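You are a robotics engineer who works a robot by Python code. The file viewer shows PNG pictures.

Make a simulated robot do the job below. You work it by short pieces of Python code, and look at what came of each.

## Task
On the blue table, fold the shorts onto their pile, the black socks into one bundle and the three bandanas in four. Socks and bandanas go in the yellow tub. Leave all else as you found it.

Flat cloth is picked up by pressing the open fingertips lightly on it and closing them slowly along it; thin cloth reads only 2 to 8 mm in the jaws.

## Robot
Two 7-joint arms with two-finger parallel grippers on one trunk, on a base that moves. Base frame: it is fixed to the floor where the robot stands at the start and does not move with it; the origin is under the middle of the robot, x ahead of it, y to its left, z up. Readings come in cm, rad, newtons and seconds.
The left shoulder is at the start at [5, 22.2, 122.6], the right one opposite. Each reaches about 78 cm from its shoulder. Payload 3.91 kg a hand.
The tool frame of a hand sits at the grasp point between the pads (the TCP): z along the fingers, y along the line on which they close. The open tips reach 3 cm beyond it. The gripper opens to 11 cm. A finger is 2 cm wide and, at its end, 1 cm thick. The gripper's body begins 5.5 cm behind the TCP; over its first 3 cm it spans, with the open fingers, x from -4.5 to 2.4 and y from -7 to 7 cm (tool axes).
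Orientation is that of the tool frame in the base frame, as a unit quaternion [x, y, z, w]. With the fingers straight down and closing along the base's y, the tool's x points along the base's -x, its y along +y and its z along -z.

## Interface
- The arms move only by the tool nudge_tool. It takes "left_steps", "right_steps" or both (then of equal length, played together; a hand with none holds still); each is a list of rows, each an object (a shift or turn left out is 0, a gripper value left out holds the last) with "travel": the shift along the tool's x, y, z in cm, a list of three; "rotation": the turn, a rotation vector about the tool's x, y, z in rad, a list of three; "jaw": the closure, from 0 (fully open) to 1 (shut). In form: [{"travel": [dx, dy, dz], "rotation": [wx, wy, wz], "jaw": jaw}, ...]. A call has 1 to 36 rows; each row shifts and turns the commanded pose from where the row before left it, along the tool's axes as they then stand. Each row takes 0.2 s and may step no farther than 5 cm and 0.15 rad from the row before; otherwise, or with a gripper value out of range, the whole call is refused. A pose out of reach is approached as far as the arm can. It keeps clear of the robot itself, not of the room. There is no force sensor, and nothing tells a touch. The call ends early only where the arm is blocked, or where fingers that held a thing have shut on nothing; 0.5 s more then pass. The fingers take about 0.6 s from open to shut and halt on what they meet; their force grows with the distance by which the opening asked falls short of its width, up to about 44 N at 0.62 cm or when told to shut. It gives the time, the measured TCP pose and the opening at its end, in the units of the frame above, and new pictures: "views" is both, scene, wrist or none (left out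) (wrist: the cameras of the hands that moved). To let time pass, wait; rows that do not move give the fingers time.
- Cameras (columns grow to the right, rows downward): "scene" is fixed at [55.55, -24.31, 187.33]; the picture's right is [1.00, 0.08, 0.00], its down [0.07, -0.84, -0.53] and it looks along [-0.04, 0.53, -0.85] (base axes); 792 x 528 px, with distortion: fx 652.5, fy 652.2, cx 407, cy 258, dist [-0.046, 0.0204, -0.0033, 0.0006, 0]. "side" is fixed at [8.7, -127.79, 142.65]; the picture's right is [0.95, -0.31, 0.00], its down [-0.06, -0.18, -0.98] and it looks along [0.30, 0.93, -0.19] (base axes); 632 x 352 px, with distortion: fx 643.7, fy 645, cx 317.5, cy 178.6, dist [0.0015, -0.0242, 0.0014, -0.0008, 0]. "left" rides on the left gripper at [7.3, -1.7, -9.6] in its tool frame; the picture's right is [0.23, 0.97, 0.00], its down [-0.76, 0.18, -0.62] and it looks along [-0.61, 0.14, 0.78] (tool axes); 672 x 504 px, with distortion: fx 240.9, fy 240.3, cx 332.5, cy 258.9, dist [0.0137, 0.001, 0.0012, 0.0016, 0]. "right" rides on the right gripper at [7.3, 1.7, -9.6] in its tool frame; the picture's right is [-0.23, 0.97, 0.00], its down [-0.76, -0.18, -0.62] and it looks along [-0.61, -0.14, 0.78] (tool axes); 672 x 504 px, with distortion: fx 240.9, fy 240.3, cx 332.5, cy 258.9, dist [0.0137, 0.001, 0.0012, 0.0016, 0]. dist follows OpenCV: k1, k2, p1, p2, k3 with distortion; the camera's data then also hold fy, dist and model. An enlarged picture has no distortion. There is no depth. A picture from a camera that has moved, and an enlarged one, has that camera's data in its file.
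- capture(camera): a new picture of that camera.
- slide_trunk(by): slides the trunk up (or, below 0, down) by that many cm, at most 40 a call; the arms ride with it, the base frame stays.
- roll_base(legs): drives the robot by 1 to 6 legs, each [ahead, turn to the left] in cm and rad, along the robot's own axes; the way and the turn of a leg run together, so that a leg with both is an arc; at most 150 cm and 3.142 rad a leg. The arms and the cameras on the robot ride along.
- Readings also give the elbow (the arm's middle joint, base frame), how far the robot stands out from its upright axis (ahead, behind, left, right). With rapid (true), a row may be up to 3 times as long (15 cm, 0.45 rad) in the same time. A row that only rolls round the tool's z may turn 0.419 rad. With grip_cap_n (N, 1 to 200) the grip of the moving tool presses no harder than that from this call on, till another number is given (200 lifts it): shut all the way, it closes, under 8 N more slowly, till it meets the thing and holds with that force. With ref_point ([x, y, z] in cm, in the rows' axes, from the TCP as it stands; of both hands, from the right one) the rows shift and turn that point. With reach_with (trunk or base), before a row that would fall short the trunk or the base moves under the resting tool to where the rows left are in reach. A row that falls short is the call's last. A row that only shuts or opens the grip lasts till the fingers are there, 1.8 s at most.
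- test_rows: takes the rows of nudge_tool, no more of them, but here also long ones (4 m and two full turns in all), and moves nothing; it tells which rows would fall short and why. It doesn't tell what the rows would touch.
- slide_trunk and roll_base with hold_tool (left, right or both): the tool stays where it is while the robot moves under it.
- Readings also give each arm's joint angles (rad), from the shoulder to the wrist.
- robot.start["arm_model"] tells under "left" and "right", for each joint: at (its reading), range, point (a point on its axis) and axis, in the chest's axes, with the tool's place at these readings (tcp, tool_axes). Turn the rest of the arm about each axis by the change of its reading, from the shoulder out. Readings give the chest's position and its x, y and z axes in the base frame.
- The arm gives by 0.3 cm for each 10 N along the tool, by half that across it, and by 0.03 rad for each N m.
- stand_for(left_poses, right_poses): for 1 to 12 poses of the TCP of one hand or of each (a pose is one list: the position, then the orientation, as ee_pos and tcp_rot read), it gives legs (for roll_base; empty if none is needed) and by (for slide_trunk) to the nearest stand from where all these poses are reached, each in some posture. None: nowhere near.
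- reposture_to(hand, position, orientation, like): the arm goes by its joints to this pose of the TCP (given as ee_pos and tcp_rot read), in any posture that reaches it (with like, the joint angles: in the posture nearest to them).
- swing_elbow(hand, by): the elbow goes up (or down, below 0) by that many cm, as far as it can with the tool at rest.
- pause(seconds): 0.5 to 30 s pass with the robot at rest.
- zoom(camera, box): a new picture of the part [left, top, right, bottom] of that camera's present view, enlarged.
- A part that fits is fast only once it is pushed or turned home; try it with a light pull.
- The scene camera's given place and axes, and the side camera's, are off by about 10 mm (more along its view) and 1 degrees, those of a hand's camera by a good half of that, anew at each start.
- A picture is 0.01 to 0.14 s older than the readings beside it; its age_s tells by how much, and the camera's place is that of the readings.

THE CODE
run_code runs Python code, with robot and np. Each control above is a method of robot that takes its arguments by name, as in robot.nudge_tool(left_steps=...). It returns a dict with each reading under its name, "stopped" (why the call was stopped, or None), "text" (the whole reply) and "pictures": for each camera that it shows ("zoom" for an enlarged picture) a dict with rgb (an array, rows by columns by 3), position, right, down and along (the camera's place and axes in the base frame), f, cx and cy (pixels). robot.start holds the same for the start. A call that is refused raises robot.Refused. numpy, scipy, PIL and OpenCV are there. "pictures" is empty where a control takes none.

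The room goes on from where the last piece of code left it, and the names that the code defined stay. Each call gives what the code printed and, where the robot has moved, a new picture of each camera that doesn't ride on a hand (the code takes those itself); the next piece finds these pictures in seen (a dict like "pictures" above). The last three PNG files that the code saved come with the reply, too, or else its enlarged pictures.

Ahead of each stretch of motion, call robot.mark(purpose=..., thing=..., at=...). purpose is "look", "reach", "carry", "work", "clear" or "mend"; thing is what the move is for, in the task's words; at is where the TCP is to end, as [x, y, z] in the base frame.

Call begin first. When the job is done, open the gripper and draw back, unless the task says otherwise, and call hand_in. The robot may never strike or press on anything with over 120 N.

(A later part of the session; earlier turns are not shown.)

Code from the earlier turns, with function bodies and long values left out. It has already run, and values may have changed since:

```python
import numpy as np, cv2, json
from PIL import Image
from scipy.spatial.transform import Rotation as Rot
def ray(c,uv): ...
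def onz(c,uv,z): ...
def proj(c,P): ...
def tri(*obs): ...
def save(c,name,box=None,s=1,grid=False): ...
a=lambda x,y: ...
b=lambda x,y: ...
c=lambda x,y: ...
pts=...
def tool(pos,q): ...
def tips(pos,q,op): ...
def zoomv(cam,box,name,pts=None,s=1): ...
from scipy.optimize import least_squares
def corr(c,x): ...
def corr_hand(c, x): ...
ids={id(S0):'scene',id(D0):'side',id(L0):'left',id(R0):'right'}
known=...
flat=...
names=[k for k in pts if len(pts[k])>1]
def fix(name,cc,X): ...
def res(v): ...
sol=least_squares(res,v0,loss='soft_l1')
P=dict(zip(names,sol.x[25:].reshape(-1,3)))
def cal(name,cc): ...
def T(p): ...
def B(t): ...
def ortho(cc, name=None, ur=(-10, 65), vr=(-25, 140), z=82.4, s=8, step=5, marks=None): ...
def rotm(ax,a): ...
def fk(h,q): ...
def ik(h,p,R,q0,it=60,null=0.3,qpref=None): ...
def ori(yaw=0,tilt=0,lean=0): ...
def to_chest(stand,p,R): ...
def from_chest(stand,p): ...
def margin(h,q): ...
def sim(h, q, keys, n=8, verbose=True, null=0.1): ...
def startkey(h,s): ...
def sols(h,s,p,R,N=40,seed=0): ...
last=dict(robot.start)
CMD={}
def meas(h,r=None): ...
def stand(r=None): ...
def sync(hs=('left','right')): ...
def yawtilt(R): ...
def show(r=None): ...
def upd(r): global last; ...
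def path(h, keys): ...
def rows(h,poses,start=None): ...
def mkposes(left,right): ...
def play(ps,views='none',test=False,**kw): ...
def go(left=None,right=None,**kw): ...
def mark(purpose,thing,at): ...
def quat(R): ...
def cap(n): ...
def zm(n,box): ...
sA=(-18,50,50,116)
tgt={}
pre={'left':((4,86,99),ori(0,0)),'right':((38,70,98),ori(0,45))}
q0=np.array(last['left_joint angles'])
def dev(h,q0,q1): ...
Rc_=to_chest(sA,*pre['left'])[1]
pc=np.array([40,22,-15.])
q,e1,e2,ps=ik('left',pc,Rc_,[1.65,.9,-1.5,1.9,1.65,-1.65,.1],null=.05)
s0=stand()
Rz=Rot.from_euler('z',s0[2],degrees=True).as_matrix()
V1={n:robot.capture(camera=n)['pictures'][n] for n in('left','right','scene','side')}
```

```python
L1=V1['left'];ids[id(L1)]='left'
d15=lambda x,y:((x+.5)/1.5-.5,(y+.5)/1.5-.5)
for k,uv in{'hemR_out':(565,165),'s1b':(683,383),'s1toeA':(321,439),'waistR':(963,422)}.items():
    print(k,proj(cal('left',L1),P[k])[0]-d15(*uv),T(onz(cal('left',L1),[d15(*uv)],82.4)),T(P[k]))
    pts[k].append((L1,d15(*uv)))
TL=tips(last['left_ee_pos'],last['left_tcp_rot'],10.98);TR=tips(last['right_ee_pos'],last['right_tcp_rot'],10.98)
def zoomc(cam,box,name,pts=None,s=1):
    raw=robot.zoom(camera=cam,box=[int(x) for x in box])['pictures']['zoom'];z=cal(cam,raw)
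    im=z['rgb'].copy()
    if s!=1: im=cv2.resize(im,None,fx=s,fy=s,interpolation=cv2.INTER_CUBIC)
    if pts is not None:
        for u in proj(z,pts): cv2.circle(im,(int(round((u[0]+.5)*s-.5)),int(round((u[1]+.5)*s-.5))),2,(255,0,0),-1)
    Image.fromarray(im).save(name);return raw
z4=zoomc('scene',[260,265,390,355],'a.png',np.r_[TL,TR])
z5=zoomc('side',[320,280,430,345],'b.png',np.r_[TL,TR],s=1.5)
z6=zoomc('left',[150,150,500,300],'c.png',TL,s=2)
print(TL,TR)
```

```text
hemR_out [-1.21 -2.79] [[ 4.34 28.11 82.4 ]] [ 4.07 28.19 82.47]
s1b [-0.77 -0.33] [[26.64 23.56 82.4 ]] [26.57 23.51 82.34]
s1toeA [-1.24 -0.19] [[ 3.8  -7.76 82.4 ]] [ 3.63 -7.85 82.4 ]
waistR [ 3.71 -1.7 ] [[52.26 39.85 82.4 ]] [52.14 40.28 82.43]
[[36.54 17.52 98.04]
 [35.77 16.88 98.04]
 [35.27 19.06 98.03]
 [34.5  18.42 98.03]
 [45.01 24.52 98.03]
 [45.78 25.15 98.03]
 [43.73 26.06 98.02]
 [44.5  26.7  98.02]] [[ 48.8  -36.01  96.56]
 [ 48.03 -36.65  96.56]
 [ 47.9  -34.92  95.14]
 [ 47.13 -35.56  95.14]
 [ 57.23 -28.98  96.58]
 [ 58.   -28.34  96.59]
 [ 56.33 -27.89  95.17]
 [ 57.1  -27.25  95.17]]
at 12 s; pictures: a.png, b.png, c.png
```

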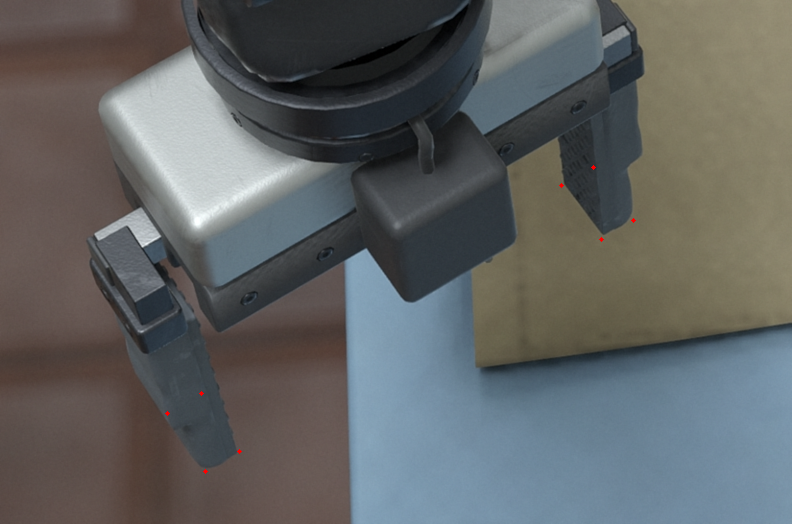

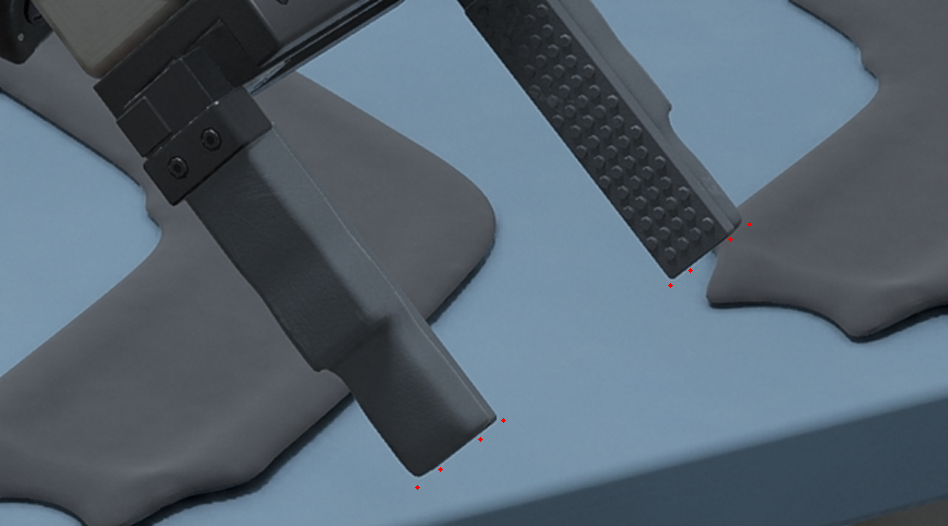

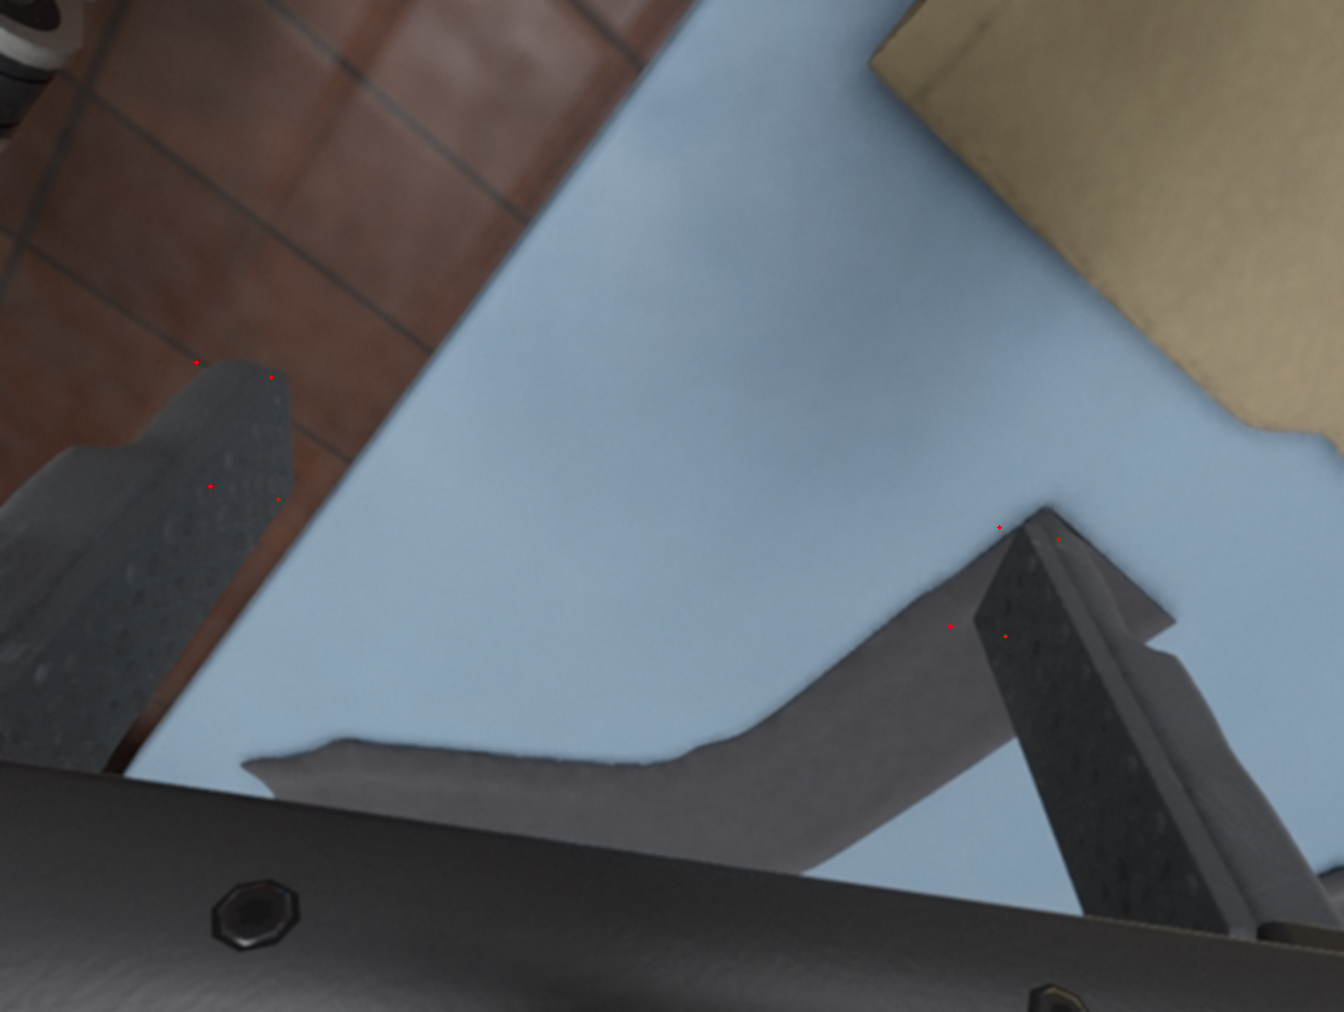

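```python
h2=lambda x,y:((x+.5)/2-.5,(y+.5)/2-.5)
known+=[('left',z6,h2(285,373),TL[2]),('left',z6,h2(293,497),TL[0]),('left',z6,h2(1024,527),TL[6]),('left',z6,h2(974,621),TL[4])]
known+=[('scene',z4,(603,235),TL[4]),('scene',z4,(562,182),TL[6]),('scene',z4,(239,450),TL[0]),('side',z5,d15(672,280),TR[6]),('side',z5,d15(730,235),TR[4]),('side',z5,d15(498,418),TR[0])]
R1=V1['right'];ids[id(R1)]='right'
for i,uv in((2,(355,344)),(0,(374,380)),(6,(628,288)),(4,(629,332))):
    print(proj(cal('right',R1),TR[i])[0],d15(*uv));known.append(('right',R1,d15(*uv),TR[i]))
def res(v):
    X=v[:24].reshape(4,6);zt=v[24];Q=v[25:].reshape(-1,3);r=[]
    for i in range(4):
        s=1 if i<2 else .6
        r+=list(X[i,:3]/(0.8*s))+list(X[i,3:]/(0.012*s))
    for n,cc,uv,p in known:
        sg=cc['f']/650*0.7 if n in('scene','side') else cc['f']/240*1.2
        r+=list((proj(fix(n,cc,X),p)[0]-uv)/sg)
    for k,q in zip(names,Q):
        for cc,uv in pts[k]:
            r+=list((proj(fix(ids[id(cc)],cc,X),q)[0]-uv)/0.8)
        if k in flat: r.append((q[2]-zt)/0.25)
    return np.array(r)
sol=least_squares(res,sol.x,loss='soft_l1')
X=sol.x[:24].reshape(4,6);print(X[:,:3],np.degrees(X[:,3:]),sol.x[24],np.sqrt(np.mean(sol.fun**2)))
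P=dict(zip(names,sol.x[25:].reshape(-1,3)))
for k in names: print(k,T(P[k]))
cov=np.linalg.inv(sol.jac.T@sol.jac);print('sd zt',np.sqrt(cov[24,24]))
def legs_to(u,v,hd,back=False):
    s=stand();d=np.array([u-s[0],v-s[1]]);dist=np.linalg.norm(d);a_=np.degrees(np.arctan2(d[1],d[0]))
    if back: a_+=180;dist=-dist
    w=lambda x:float(np.radians((x+180)%360-180))
    return [[0,w(a_-s[2])],[float(dist),0],[0,w(hd-a_)]]
def trace(legs,n=6):
    u,v,hd,_=stand();hd=np.radians(hd);out=[]
    for d,a_ in legs:
        for i in range(n*10):
            hd+=a_/n/20;u+=d/n/10*np.cos(hd);v+=d/n/10*np.sin(hd);hd+=a_/n/20
            if i%10==9: out.append((u,v,np.degrees(hd)))
    return np.array(out)
def solve_legs(f,x0,goal):
    s=least_squares(lambda x:trace(f(x))[-1]-goal,x0);return [[float(a_),float(b_)] for a_,b_ in f(s.x)]
lg=solve_legs(lambda x:[[0,x[0]],[x[1],x[2]]],[1.4,48,-.4],np.array([-18,50,50]));print(lg,trace(lg))
```

```text
[239.72 223.78] (236.5, 229.16666666666666)
[253.33 249.33] (249.16666666666666, 253.16666666666666)
[423.86 186.16] (418.5, 191.83333333333334)
[423.35 217.61] (419.1666666666667, 221.16666666666666)
[[ 0.35  1.06 -1.21]
 [ 0.02  0.47 -0.38]
 [ 0.61 -0.03  0.16]
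 [ 0.47 -0.01 -0.18]] [[ 0.86 -0.23  0.13]
 [-0.54  0.03  0.16]
 [ 0.21 -0.11  0.14]
 [-0.21  0.02 -0.53]] 82.40906469422826 0.6042580907283486
hemR_out [ 4.08 27.93 82.56]
hemR_in [ 4.1  55.77 82.31]
hemL_in [ 4.01 62.79 82.43]
hemL_out [ 3.96 90.88 82.46]
crotch [22.91 59.09 82.4 ]
waistR [51.94 39.71 82.45]
waistL [51.7  79.27 82.57]
s1a [18.62 23.22 82.59]
s1b [26.5  23.37 82.31]
s2a [46.19 22.88 82.53]
s2toe [28.33 -7.08 82.4 ]
tabcorner [ -0.1  -13.62  82.4 ]
railend [ 42.85  -8.16 128.03]
greenR_front [ 42.34  -0.56 110.24]
greenR_back [ 43.96  -1.35 113.72]
greenL_front [ 42.    31.69 109.19]
greenRtop [ 43.    -1.64 129.06]
greenLtop [ 42.87  31.47 128.92]
purpR_front [ 41.95  40.53 109.05]
purpR_back [ 44.22  39.16 115.25]
purpRtop [ 42.89  39.09 129.07]
purpL_front [ 41.11  73.24 110.34]
redR_front [ 42.28  79.76 109.93]
pile_c [20.33 98.96 81.88]
s1toeA [ 3.65 -7.86 82.34]
s1toeB [  6.14 -11.7   82.26]
s2toeB [ 30.75 -10.77  82.25]
waistC [45.83 59.43 82.32]
sd zt 0.14672655791726008
[[0.0, 1.4941908138276172], [48.35920265456152, -0.4327402180364239]] [[-40.23   7.48   3.45]
 [-40.23   7.48  17.72]
 [-40.23   7.48  31.99]
 [-40.23   7.48  46.26]
 [-40.23   7.48  60.53]
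 [-40.23   7.48  74.79]
 [-37.84  15.17  70.66]
 [-34.9   22.68  66.53]
 [-31.43  29.95  62.4 ]
 [-27.44  36.95  58.26]
 [-22.95  43.64  54.13]
 [-18.    50.    50.  ]]
at 12 s; pictures: none, as the robot has not moved
```

```python
S1=cal('scene',V1['scene'])
print('cab base',T(onz(S1,[(57,172),(108,0),(85,75)],0)))
z=zoomc('scene',[0,0,220,240],'a.png',s=1.5)
for zz in(70,85,95,110): print(zz,T(onz(S1,[(0,160),(22,190),(0,0)],zz)).round(0).tolist())
print(last['stands out'])
```

```text
cab base [[-104.04  145.24    0.  ]
 [-101.1   249.51    0.  ]
 [-102.77  198.57    0.  ]]
70 [[-75.0, 86.0, 70.0], [-68.0, 76.0, 70.0], [-91.0, 149.0, 70.0]]
85 [[-64.0, 72.0, 85.0], [-58.0, 63.0, 85.0], [-78.0, 127.0, 85.0]]
95 [[-57.0, 62.0, 95.0], [-51.0, 54.0, 95.0], [-69.0, 112.0, 95.0]]
110 [[-46.0, 48.0, 110.0], [-41.0, 41.0, 110.0], [-56.0, 89.0, 110.0]]
[58.0, 29.0, 52.0, 50.0]
at 12 s; pictures: a.png
```

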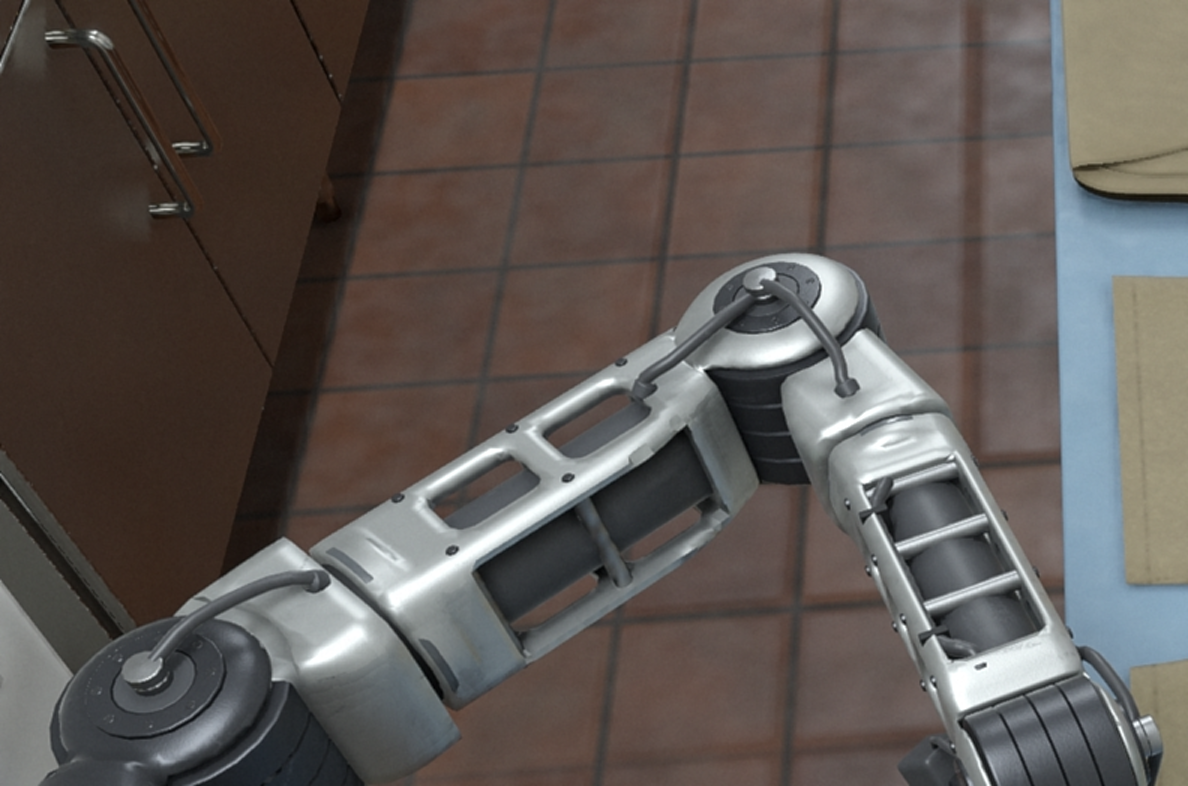

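```python
mark('reach','shorts',(49.7,77,95))
upd(robot.roll_base(legs=lg));sync();show()
V2={n:robot.capture(camera=n)['pictures'][n] for n in('left','right')}
save(V2['left'],'l.png',s=1.5);save(V2['right'],'r.png',s=1.5)
```

```text
STOPPED: stopped in leg 2: the robot was blocked (the scanner: something stands in the base's way); the commanded pose is now the measured one
left at [ -9.57  93.98 101.07] ytl [-0.  0. -0.] open 10.98 d [0. 0. 0.] q [ 1.59  0.96 -1.46  1.99  1.63 -1.68  0.15] elb [-38.  96. 117.]
right at [37.49 69.13 97.99] ytl [-0. 45.  0.] open 10.98 d [0. 0. 0.] q [ 1.6   0.85 -1.76  1.87  0.79 -1.68  1.93] elb [ 31.  42. 116.]
stand [-18.5  49.3  50.  116.1] t 22.7 out [58.0, 29.0, 52.0, 50.0]
at 23 s; pictures: scene, side, l.png, r.png
```

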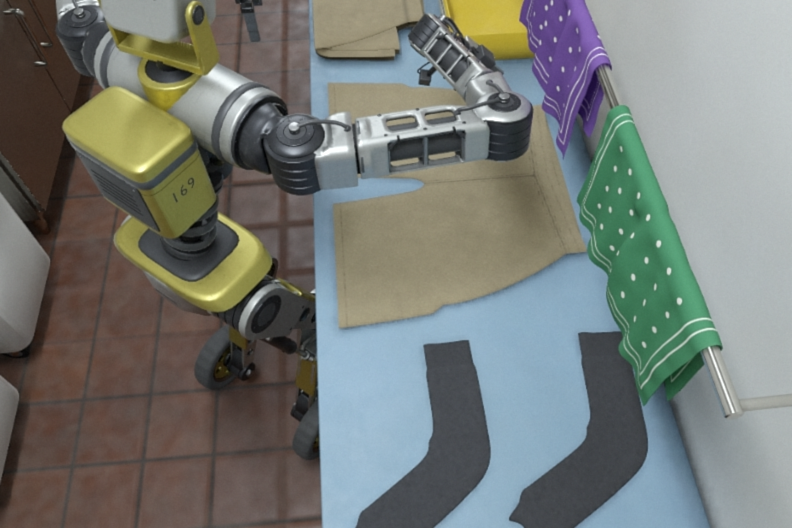

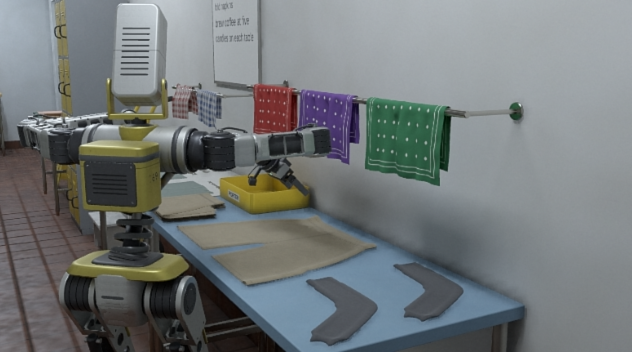

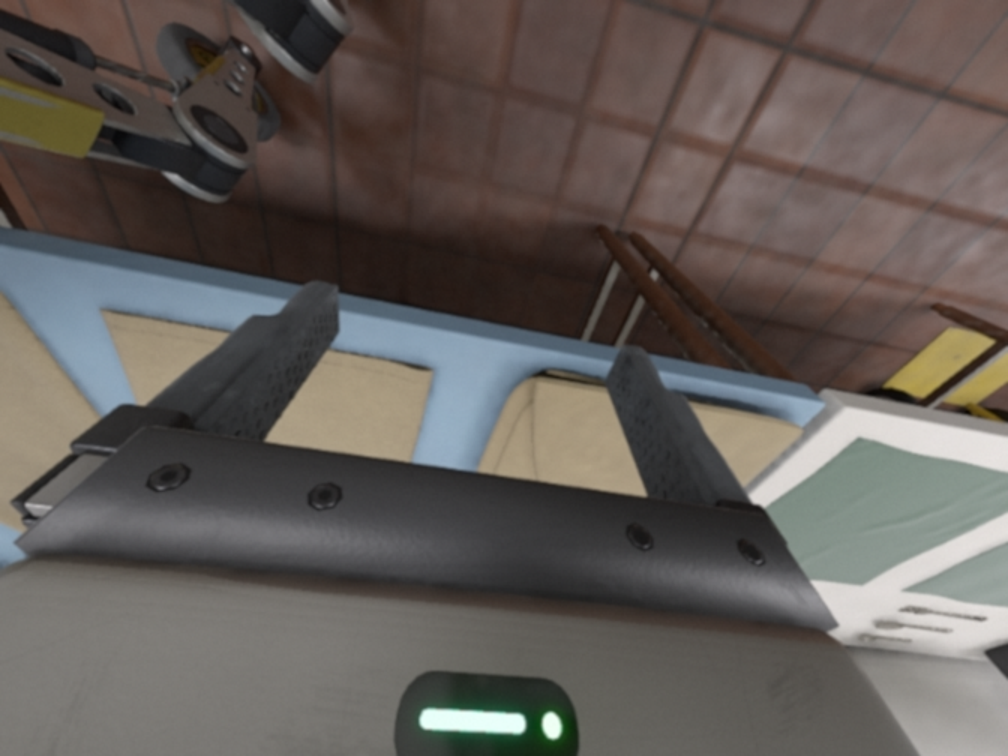

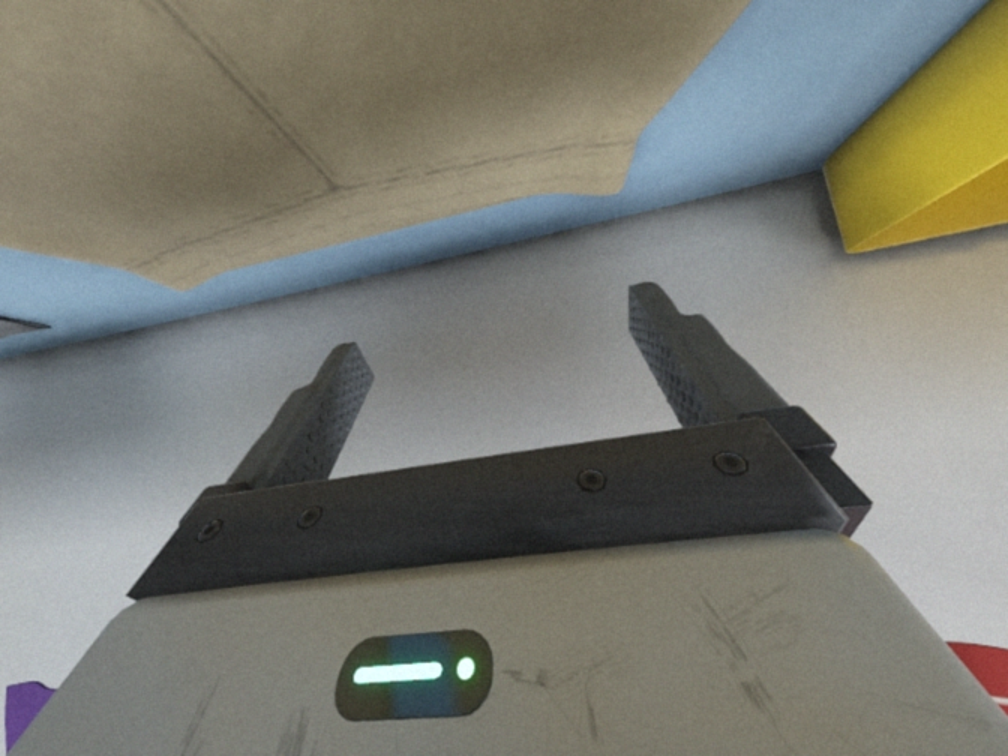

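```python
def tipdrop(R,op=0):
    # depth of the lowest fingertip corner under the TCP
    return max(-(R@np.array([sx*.7,sy*(op/2+t),2.7]))[2]+.3 for sx in(-1,1) for sy in(-1,1) for t in(.3,.7))
print(tipdrop(ori(0,35)),tipdrop(ori(0,0)))
ortho(cal('right',V2['right']),'a.png',ur=(35,60),vr=(60,95),s=25,step=1)
ortho(cal('left',V2['left']),'b.png',ur=(-3,20),vr=(70,105),s=25,step=1)
Lk=[(1.2,(3,89.5,94),None,7),(1.0,(6.3,88,87.0),ori(0,0),6)]
Rk=[(1.2,(45.5,75,92),ori(0,40),7),(1.0,(48.4,76.7,87.0),ori(0,35),6)]
r=go(Lk,Rk,test=True)
```

```text
2.91321402502601 3.0
left 11 rows, max step 3.4 0.002
right 11 rows, max step 2.6 0.023
every row is in reach
at 23 s; pictures: scene, side, a.png, b.png
```

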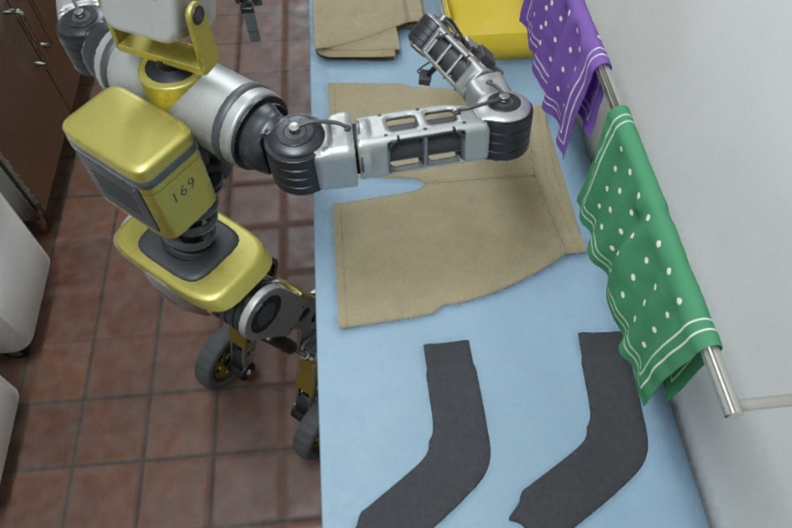

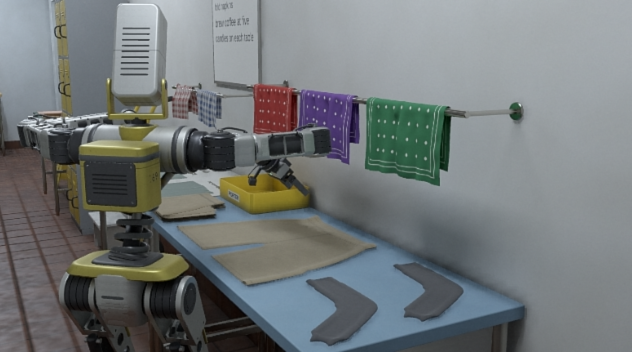

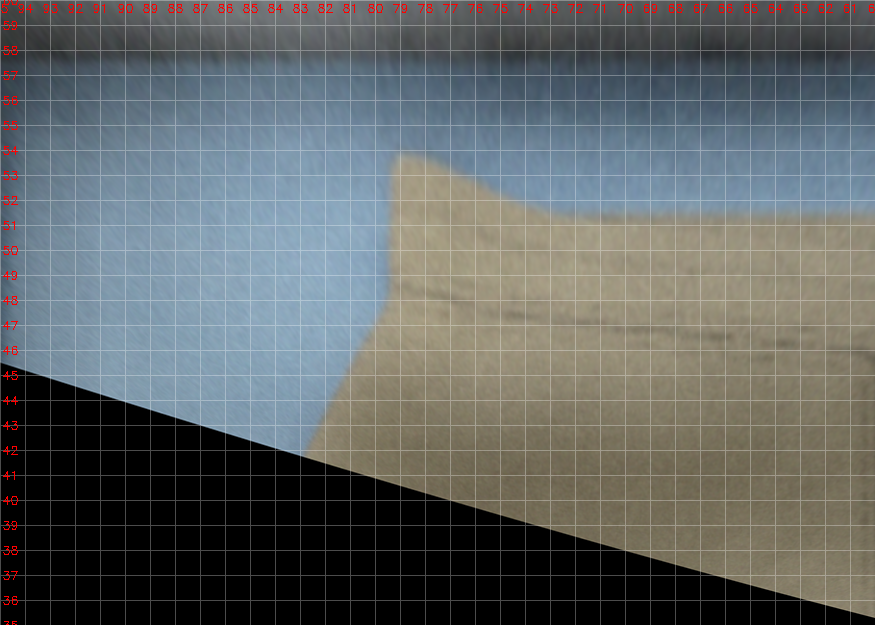

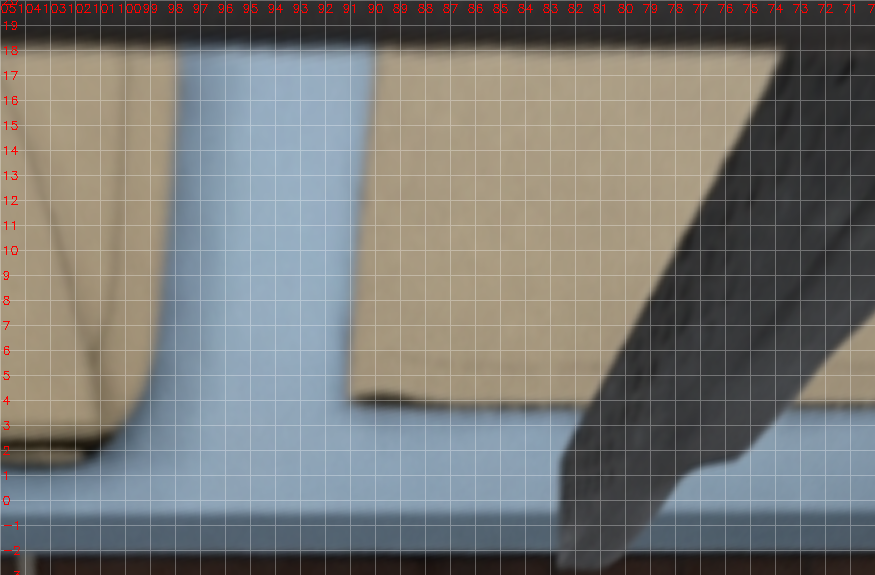

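```python
Lk=[(1.2,(3,89.5,94),None,7),(1.0,(6.3,88.2,86.5),ori(0,0),6)]
Rk=[(1.2,(45.5,75,92),ori(0,40),7),(1.0,(48.2,76.8,86.8),ori(0,35),6)]
mark('reach','shorts',(48.2,76.8,85))
go(Lk,Rk);show()
def wr(s=2,box=[120,80,560,400]):
    for h in('left','right'): save(robot.zoom(camera=h,box=box)['pictures']['zoom'],h[0]+'.png',s=s*.75)
wr()
```

```text
left at [ 6.27 88.22 86.46] ytl [-0. -0.  0.] open 5.89 d [-0.03  0.02 -0.04] q [ 1.35  0.37 -1.62  1.52  1.37 -1.44  0.28] elb [-22.  94. 110.]
right at [48.19 76.83 86.78] ytl [ 0. 35. -0.] open 5.89 d [-0.01  0.03 -0.02] q [ 1.38  0.52 -1.71  0.96  0.93 -1.19  1.54] elb [ 29.  51. 111.]
stand [-18.5  49.3  50.  116. ] t 25.6 out [69.0, 29.0, 37.0, 42.0]
at 26 s; pictures: scene, side, l.png, r.png
```

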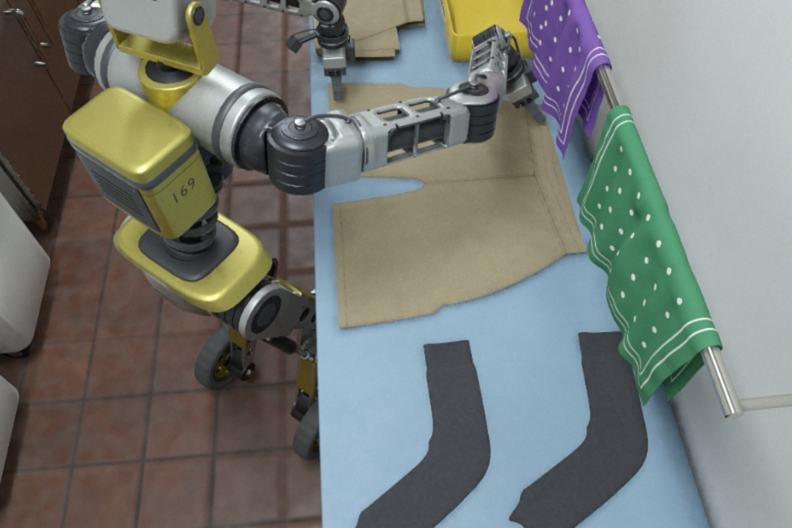

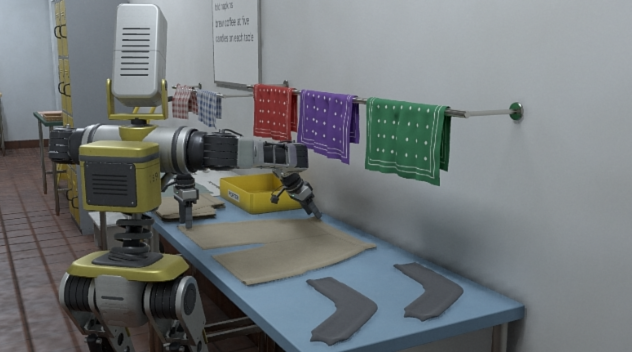

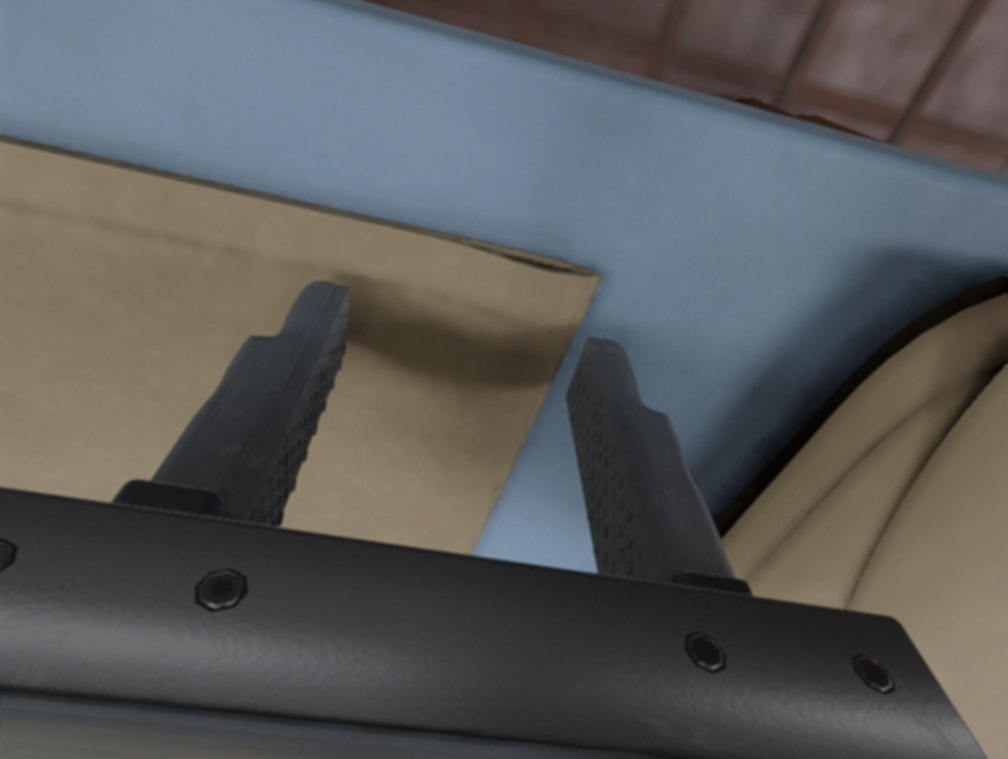

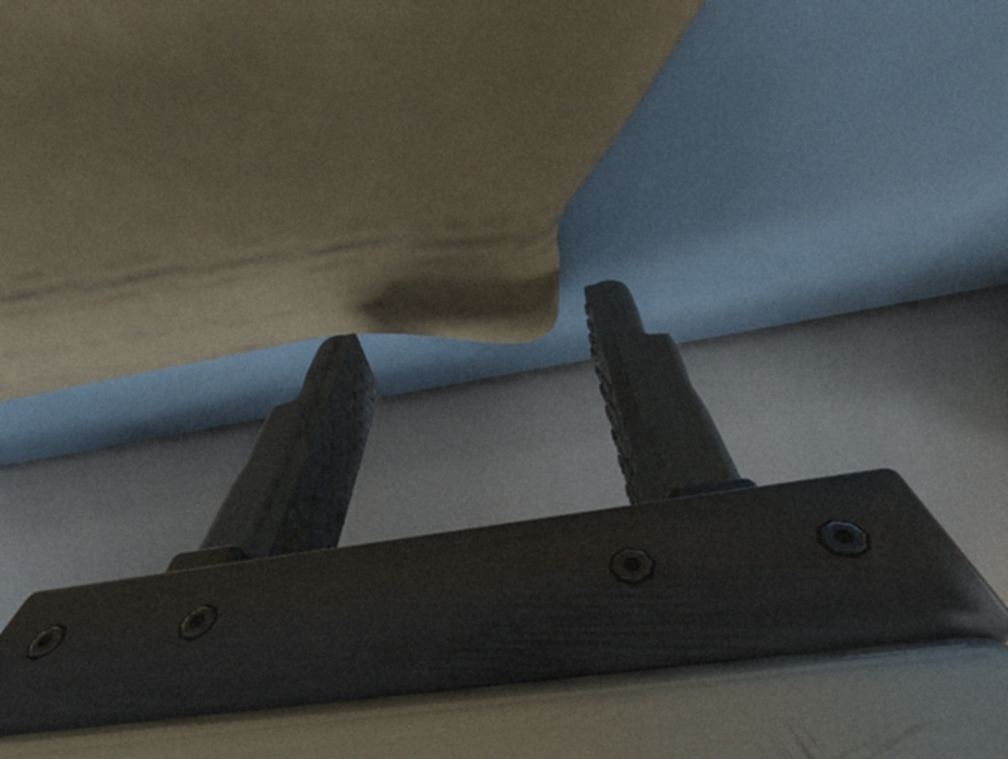

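```python
go([(0.8,(6.3,88.2,85.0),None,None)],[(0.8,(48.2,76.8,84.9),None,None)]);show();wr()
```

```text
left at [ 6.25 88.22 85.33] ytl [-0. -0.  0.] open 5.89 d [-0.05  0.02  0.33] q [ 1.33  0.37 -1.62  1.5   1.36 -1.42  0.27] elb [-22.  94. 109.]
right at [48.22 76.84 85.28] ytl [ 0. 35. -0.] open 5.89 d [0.02 0.04 0.38] q [ 1.35  0.5  -1.71  0.91  0.91 -1.16  1.54] elb [ 28.  51. 110.]
stand [-18.5  49.3  50.  116. ] t 26.6 out [69.0, 29.0, 37.0, 41.0]
at 27 s; pictures: scene, side, l.png, r.png
```

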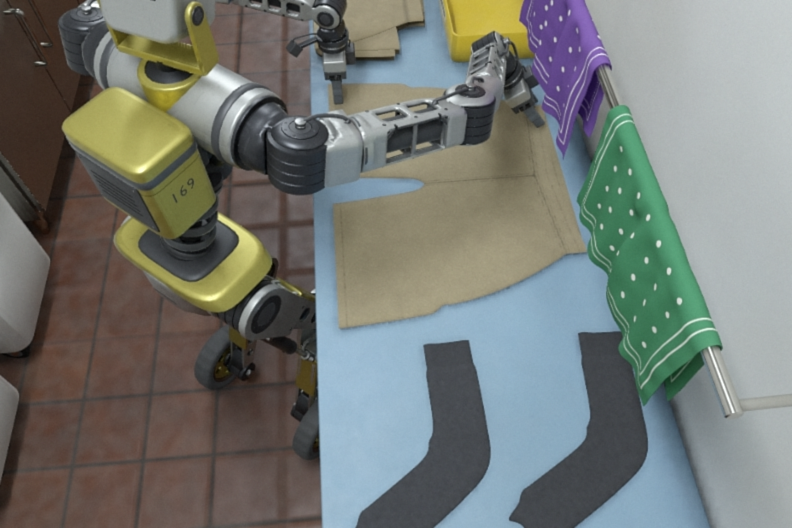

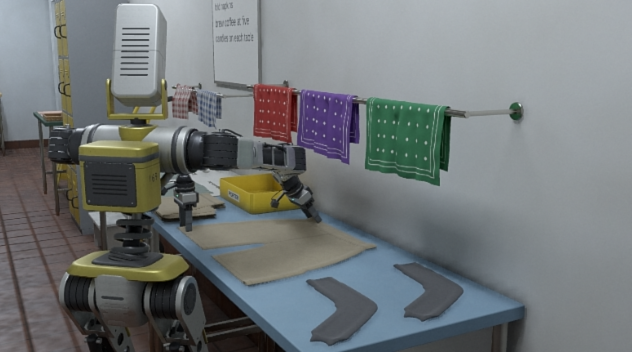

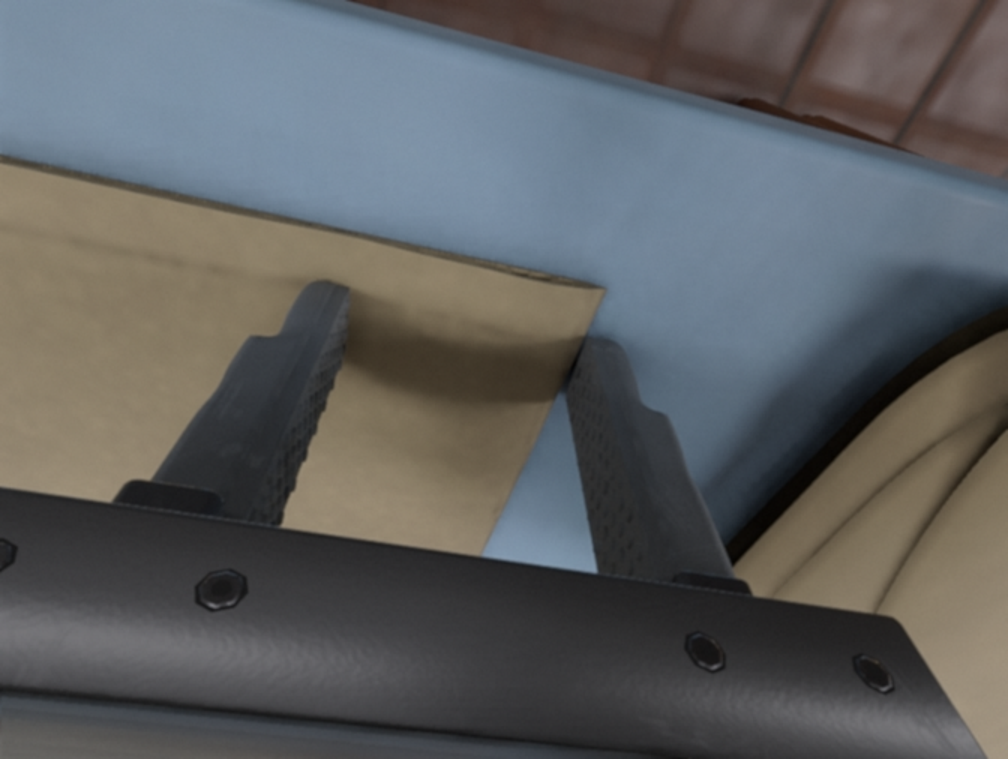

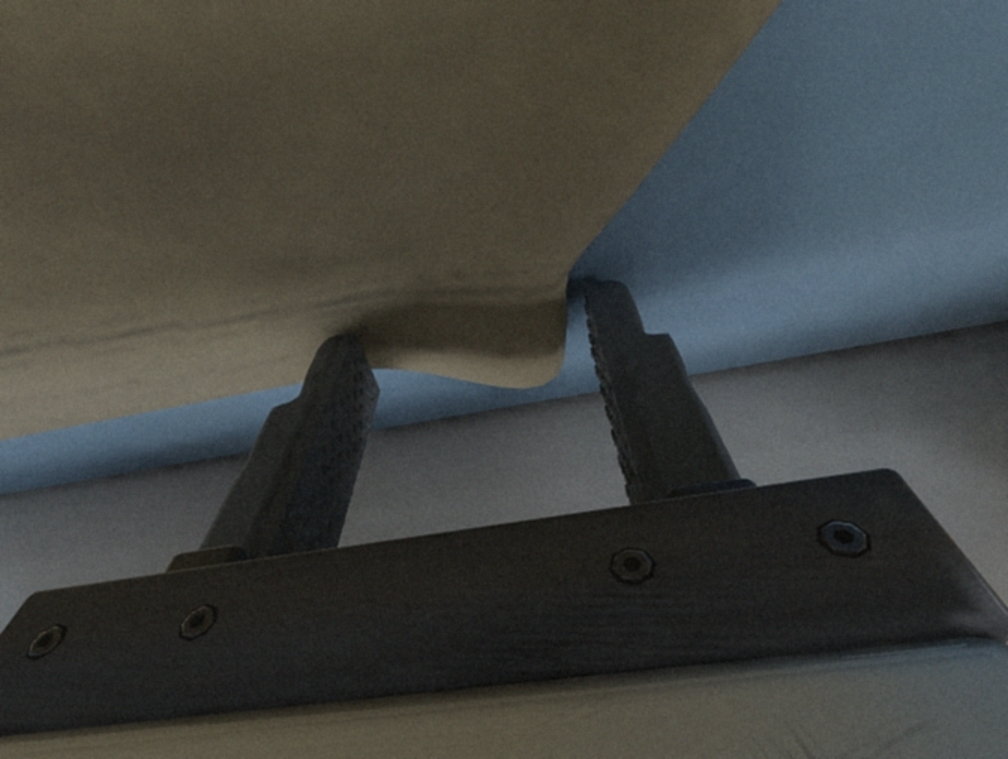

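```python
def pinch(spec,n=8,end=1.0,**kw):
    # spec: hand -> (unit vector toward the finger that stays, share of compensation 0..1)
    ps={}
    for h,(d,k) in spec.items():
        p,R,o=CMD[h];d=np.array(d,float);L_=[]
        for oo in np.linspace(o,end,n+1)[1:]: L_.append((p+d*k*(o-oo)/2,R,oo))
        L_+=[(L_[-1][0],R,0.)]*2;ps[h]=L_
    return play(ps,**kw)
mark('reach','shorts',(48.2,74.3,85))
pinch({'left':((0,-1,0),1),'right':((0,-1,0),1)});show();wr()
```

```text
left at [ 6.35 85.7  85.37] ytl [0. 0. 0.] open 0.46 d [0.05 0.   0.37] q [ 1.32  0.35 -1.63  1.56  1.33 -1.42  0.36] elb [-21.  94. 109.]
right at [48.08 74.5  85.31] ytl [ 0. 35.  0.] open 0.53 d [-0.12  0.2   0.41] q [ 1.36  0.6  -1.74  1.05  0.9  -1.17  1.59] elb [ 29.  48. 110.]
stand [-18.5  49.3  50.  116.2] t 29.0 out [66.0, 29.0, 36.0, 44.0]
at 29 s; pictures: scene, side, l.png, r.png
```

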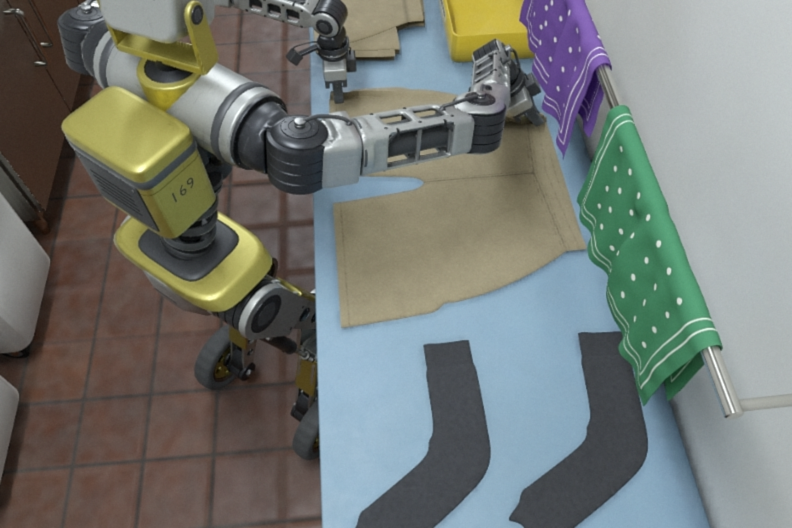

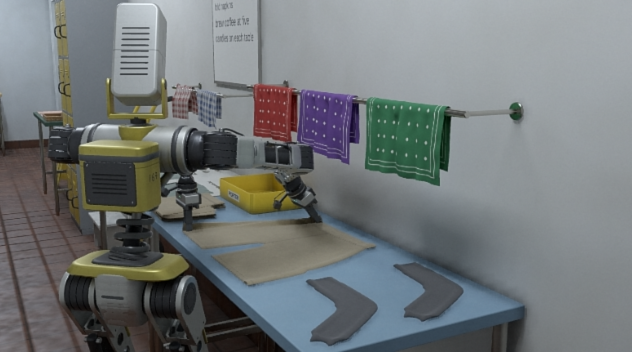

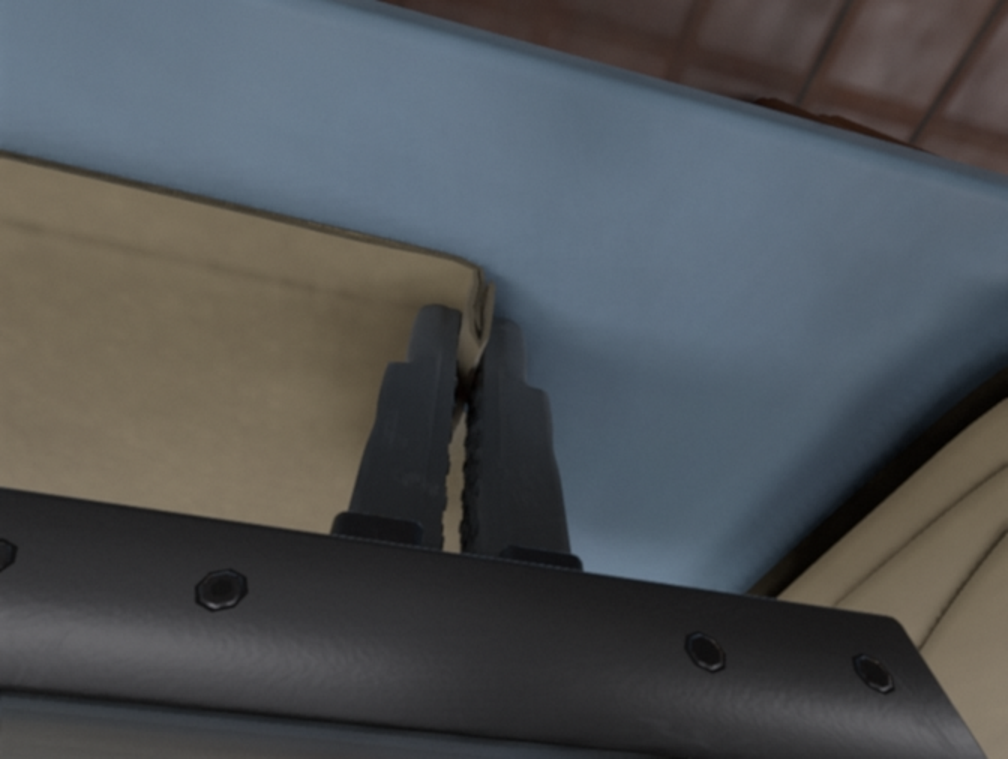

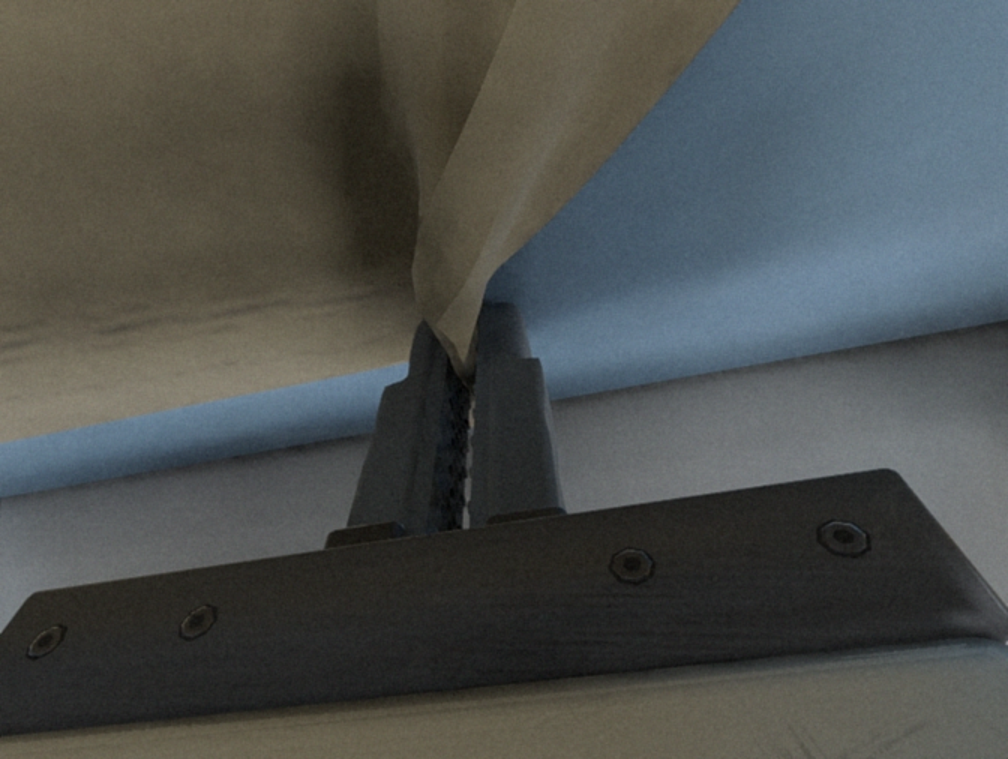

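```python
mark('work','shorts',(48.3,63,95))
Lk=[(0.8,(6.5,83.5,91),None,None),(1.8,(7.0,66,104),None,None)]
Rk=[(0.8,(48.0,73.3,88.3),ori(0,38),None),(1.8,(47.6,63.5,94),ori(0,52),None)]
go(Lk,Rk);show();wr()
```

```text
left at [  7.    65.95 104.  ] ytl [ 0. -0.  0.] open 0.46 d [-0.   -0.05  0.  ] q [ 1.64 -0.04 -1.39  1.77  1.68 -1.74  0.95] elb [-11.  88. 118.]
right at [47.58 63.54 94.04] ytl [ 0. 52.  0.] open 0.49 d [-0.02  0.04  0.04] q [ 1.54  1.03 -1.85  1.74  0.58 -1.4   1.83] elb [ 31.  36. 115.]
stand [-18.5  49.3  50.  115.7] t 32.0 out [56.0, 29.0, 29.0, 54.0]
at 32 s; pictures: scene, side, l.png, r.png
```

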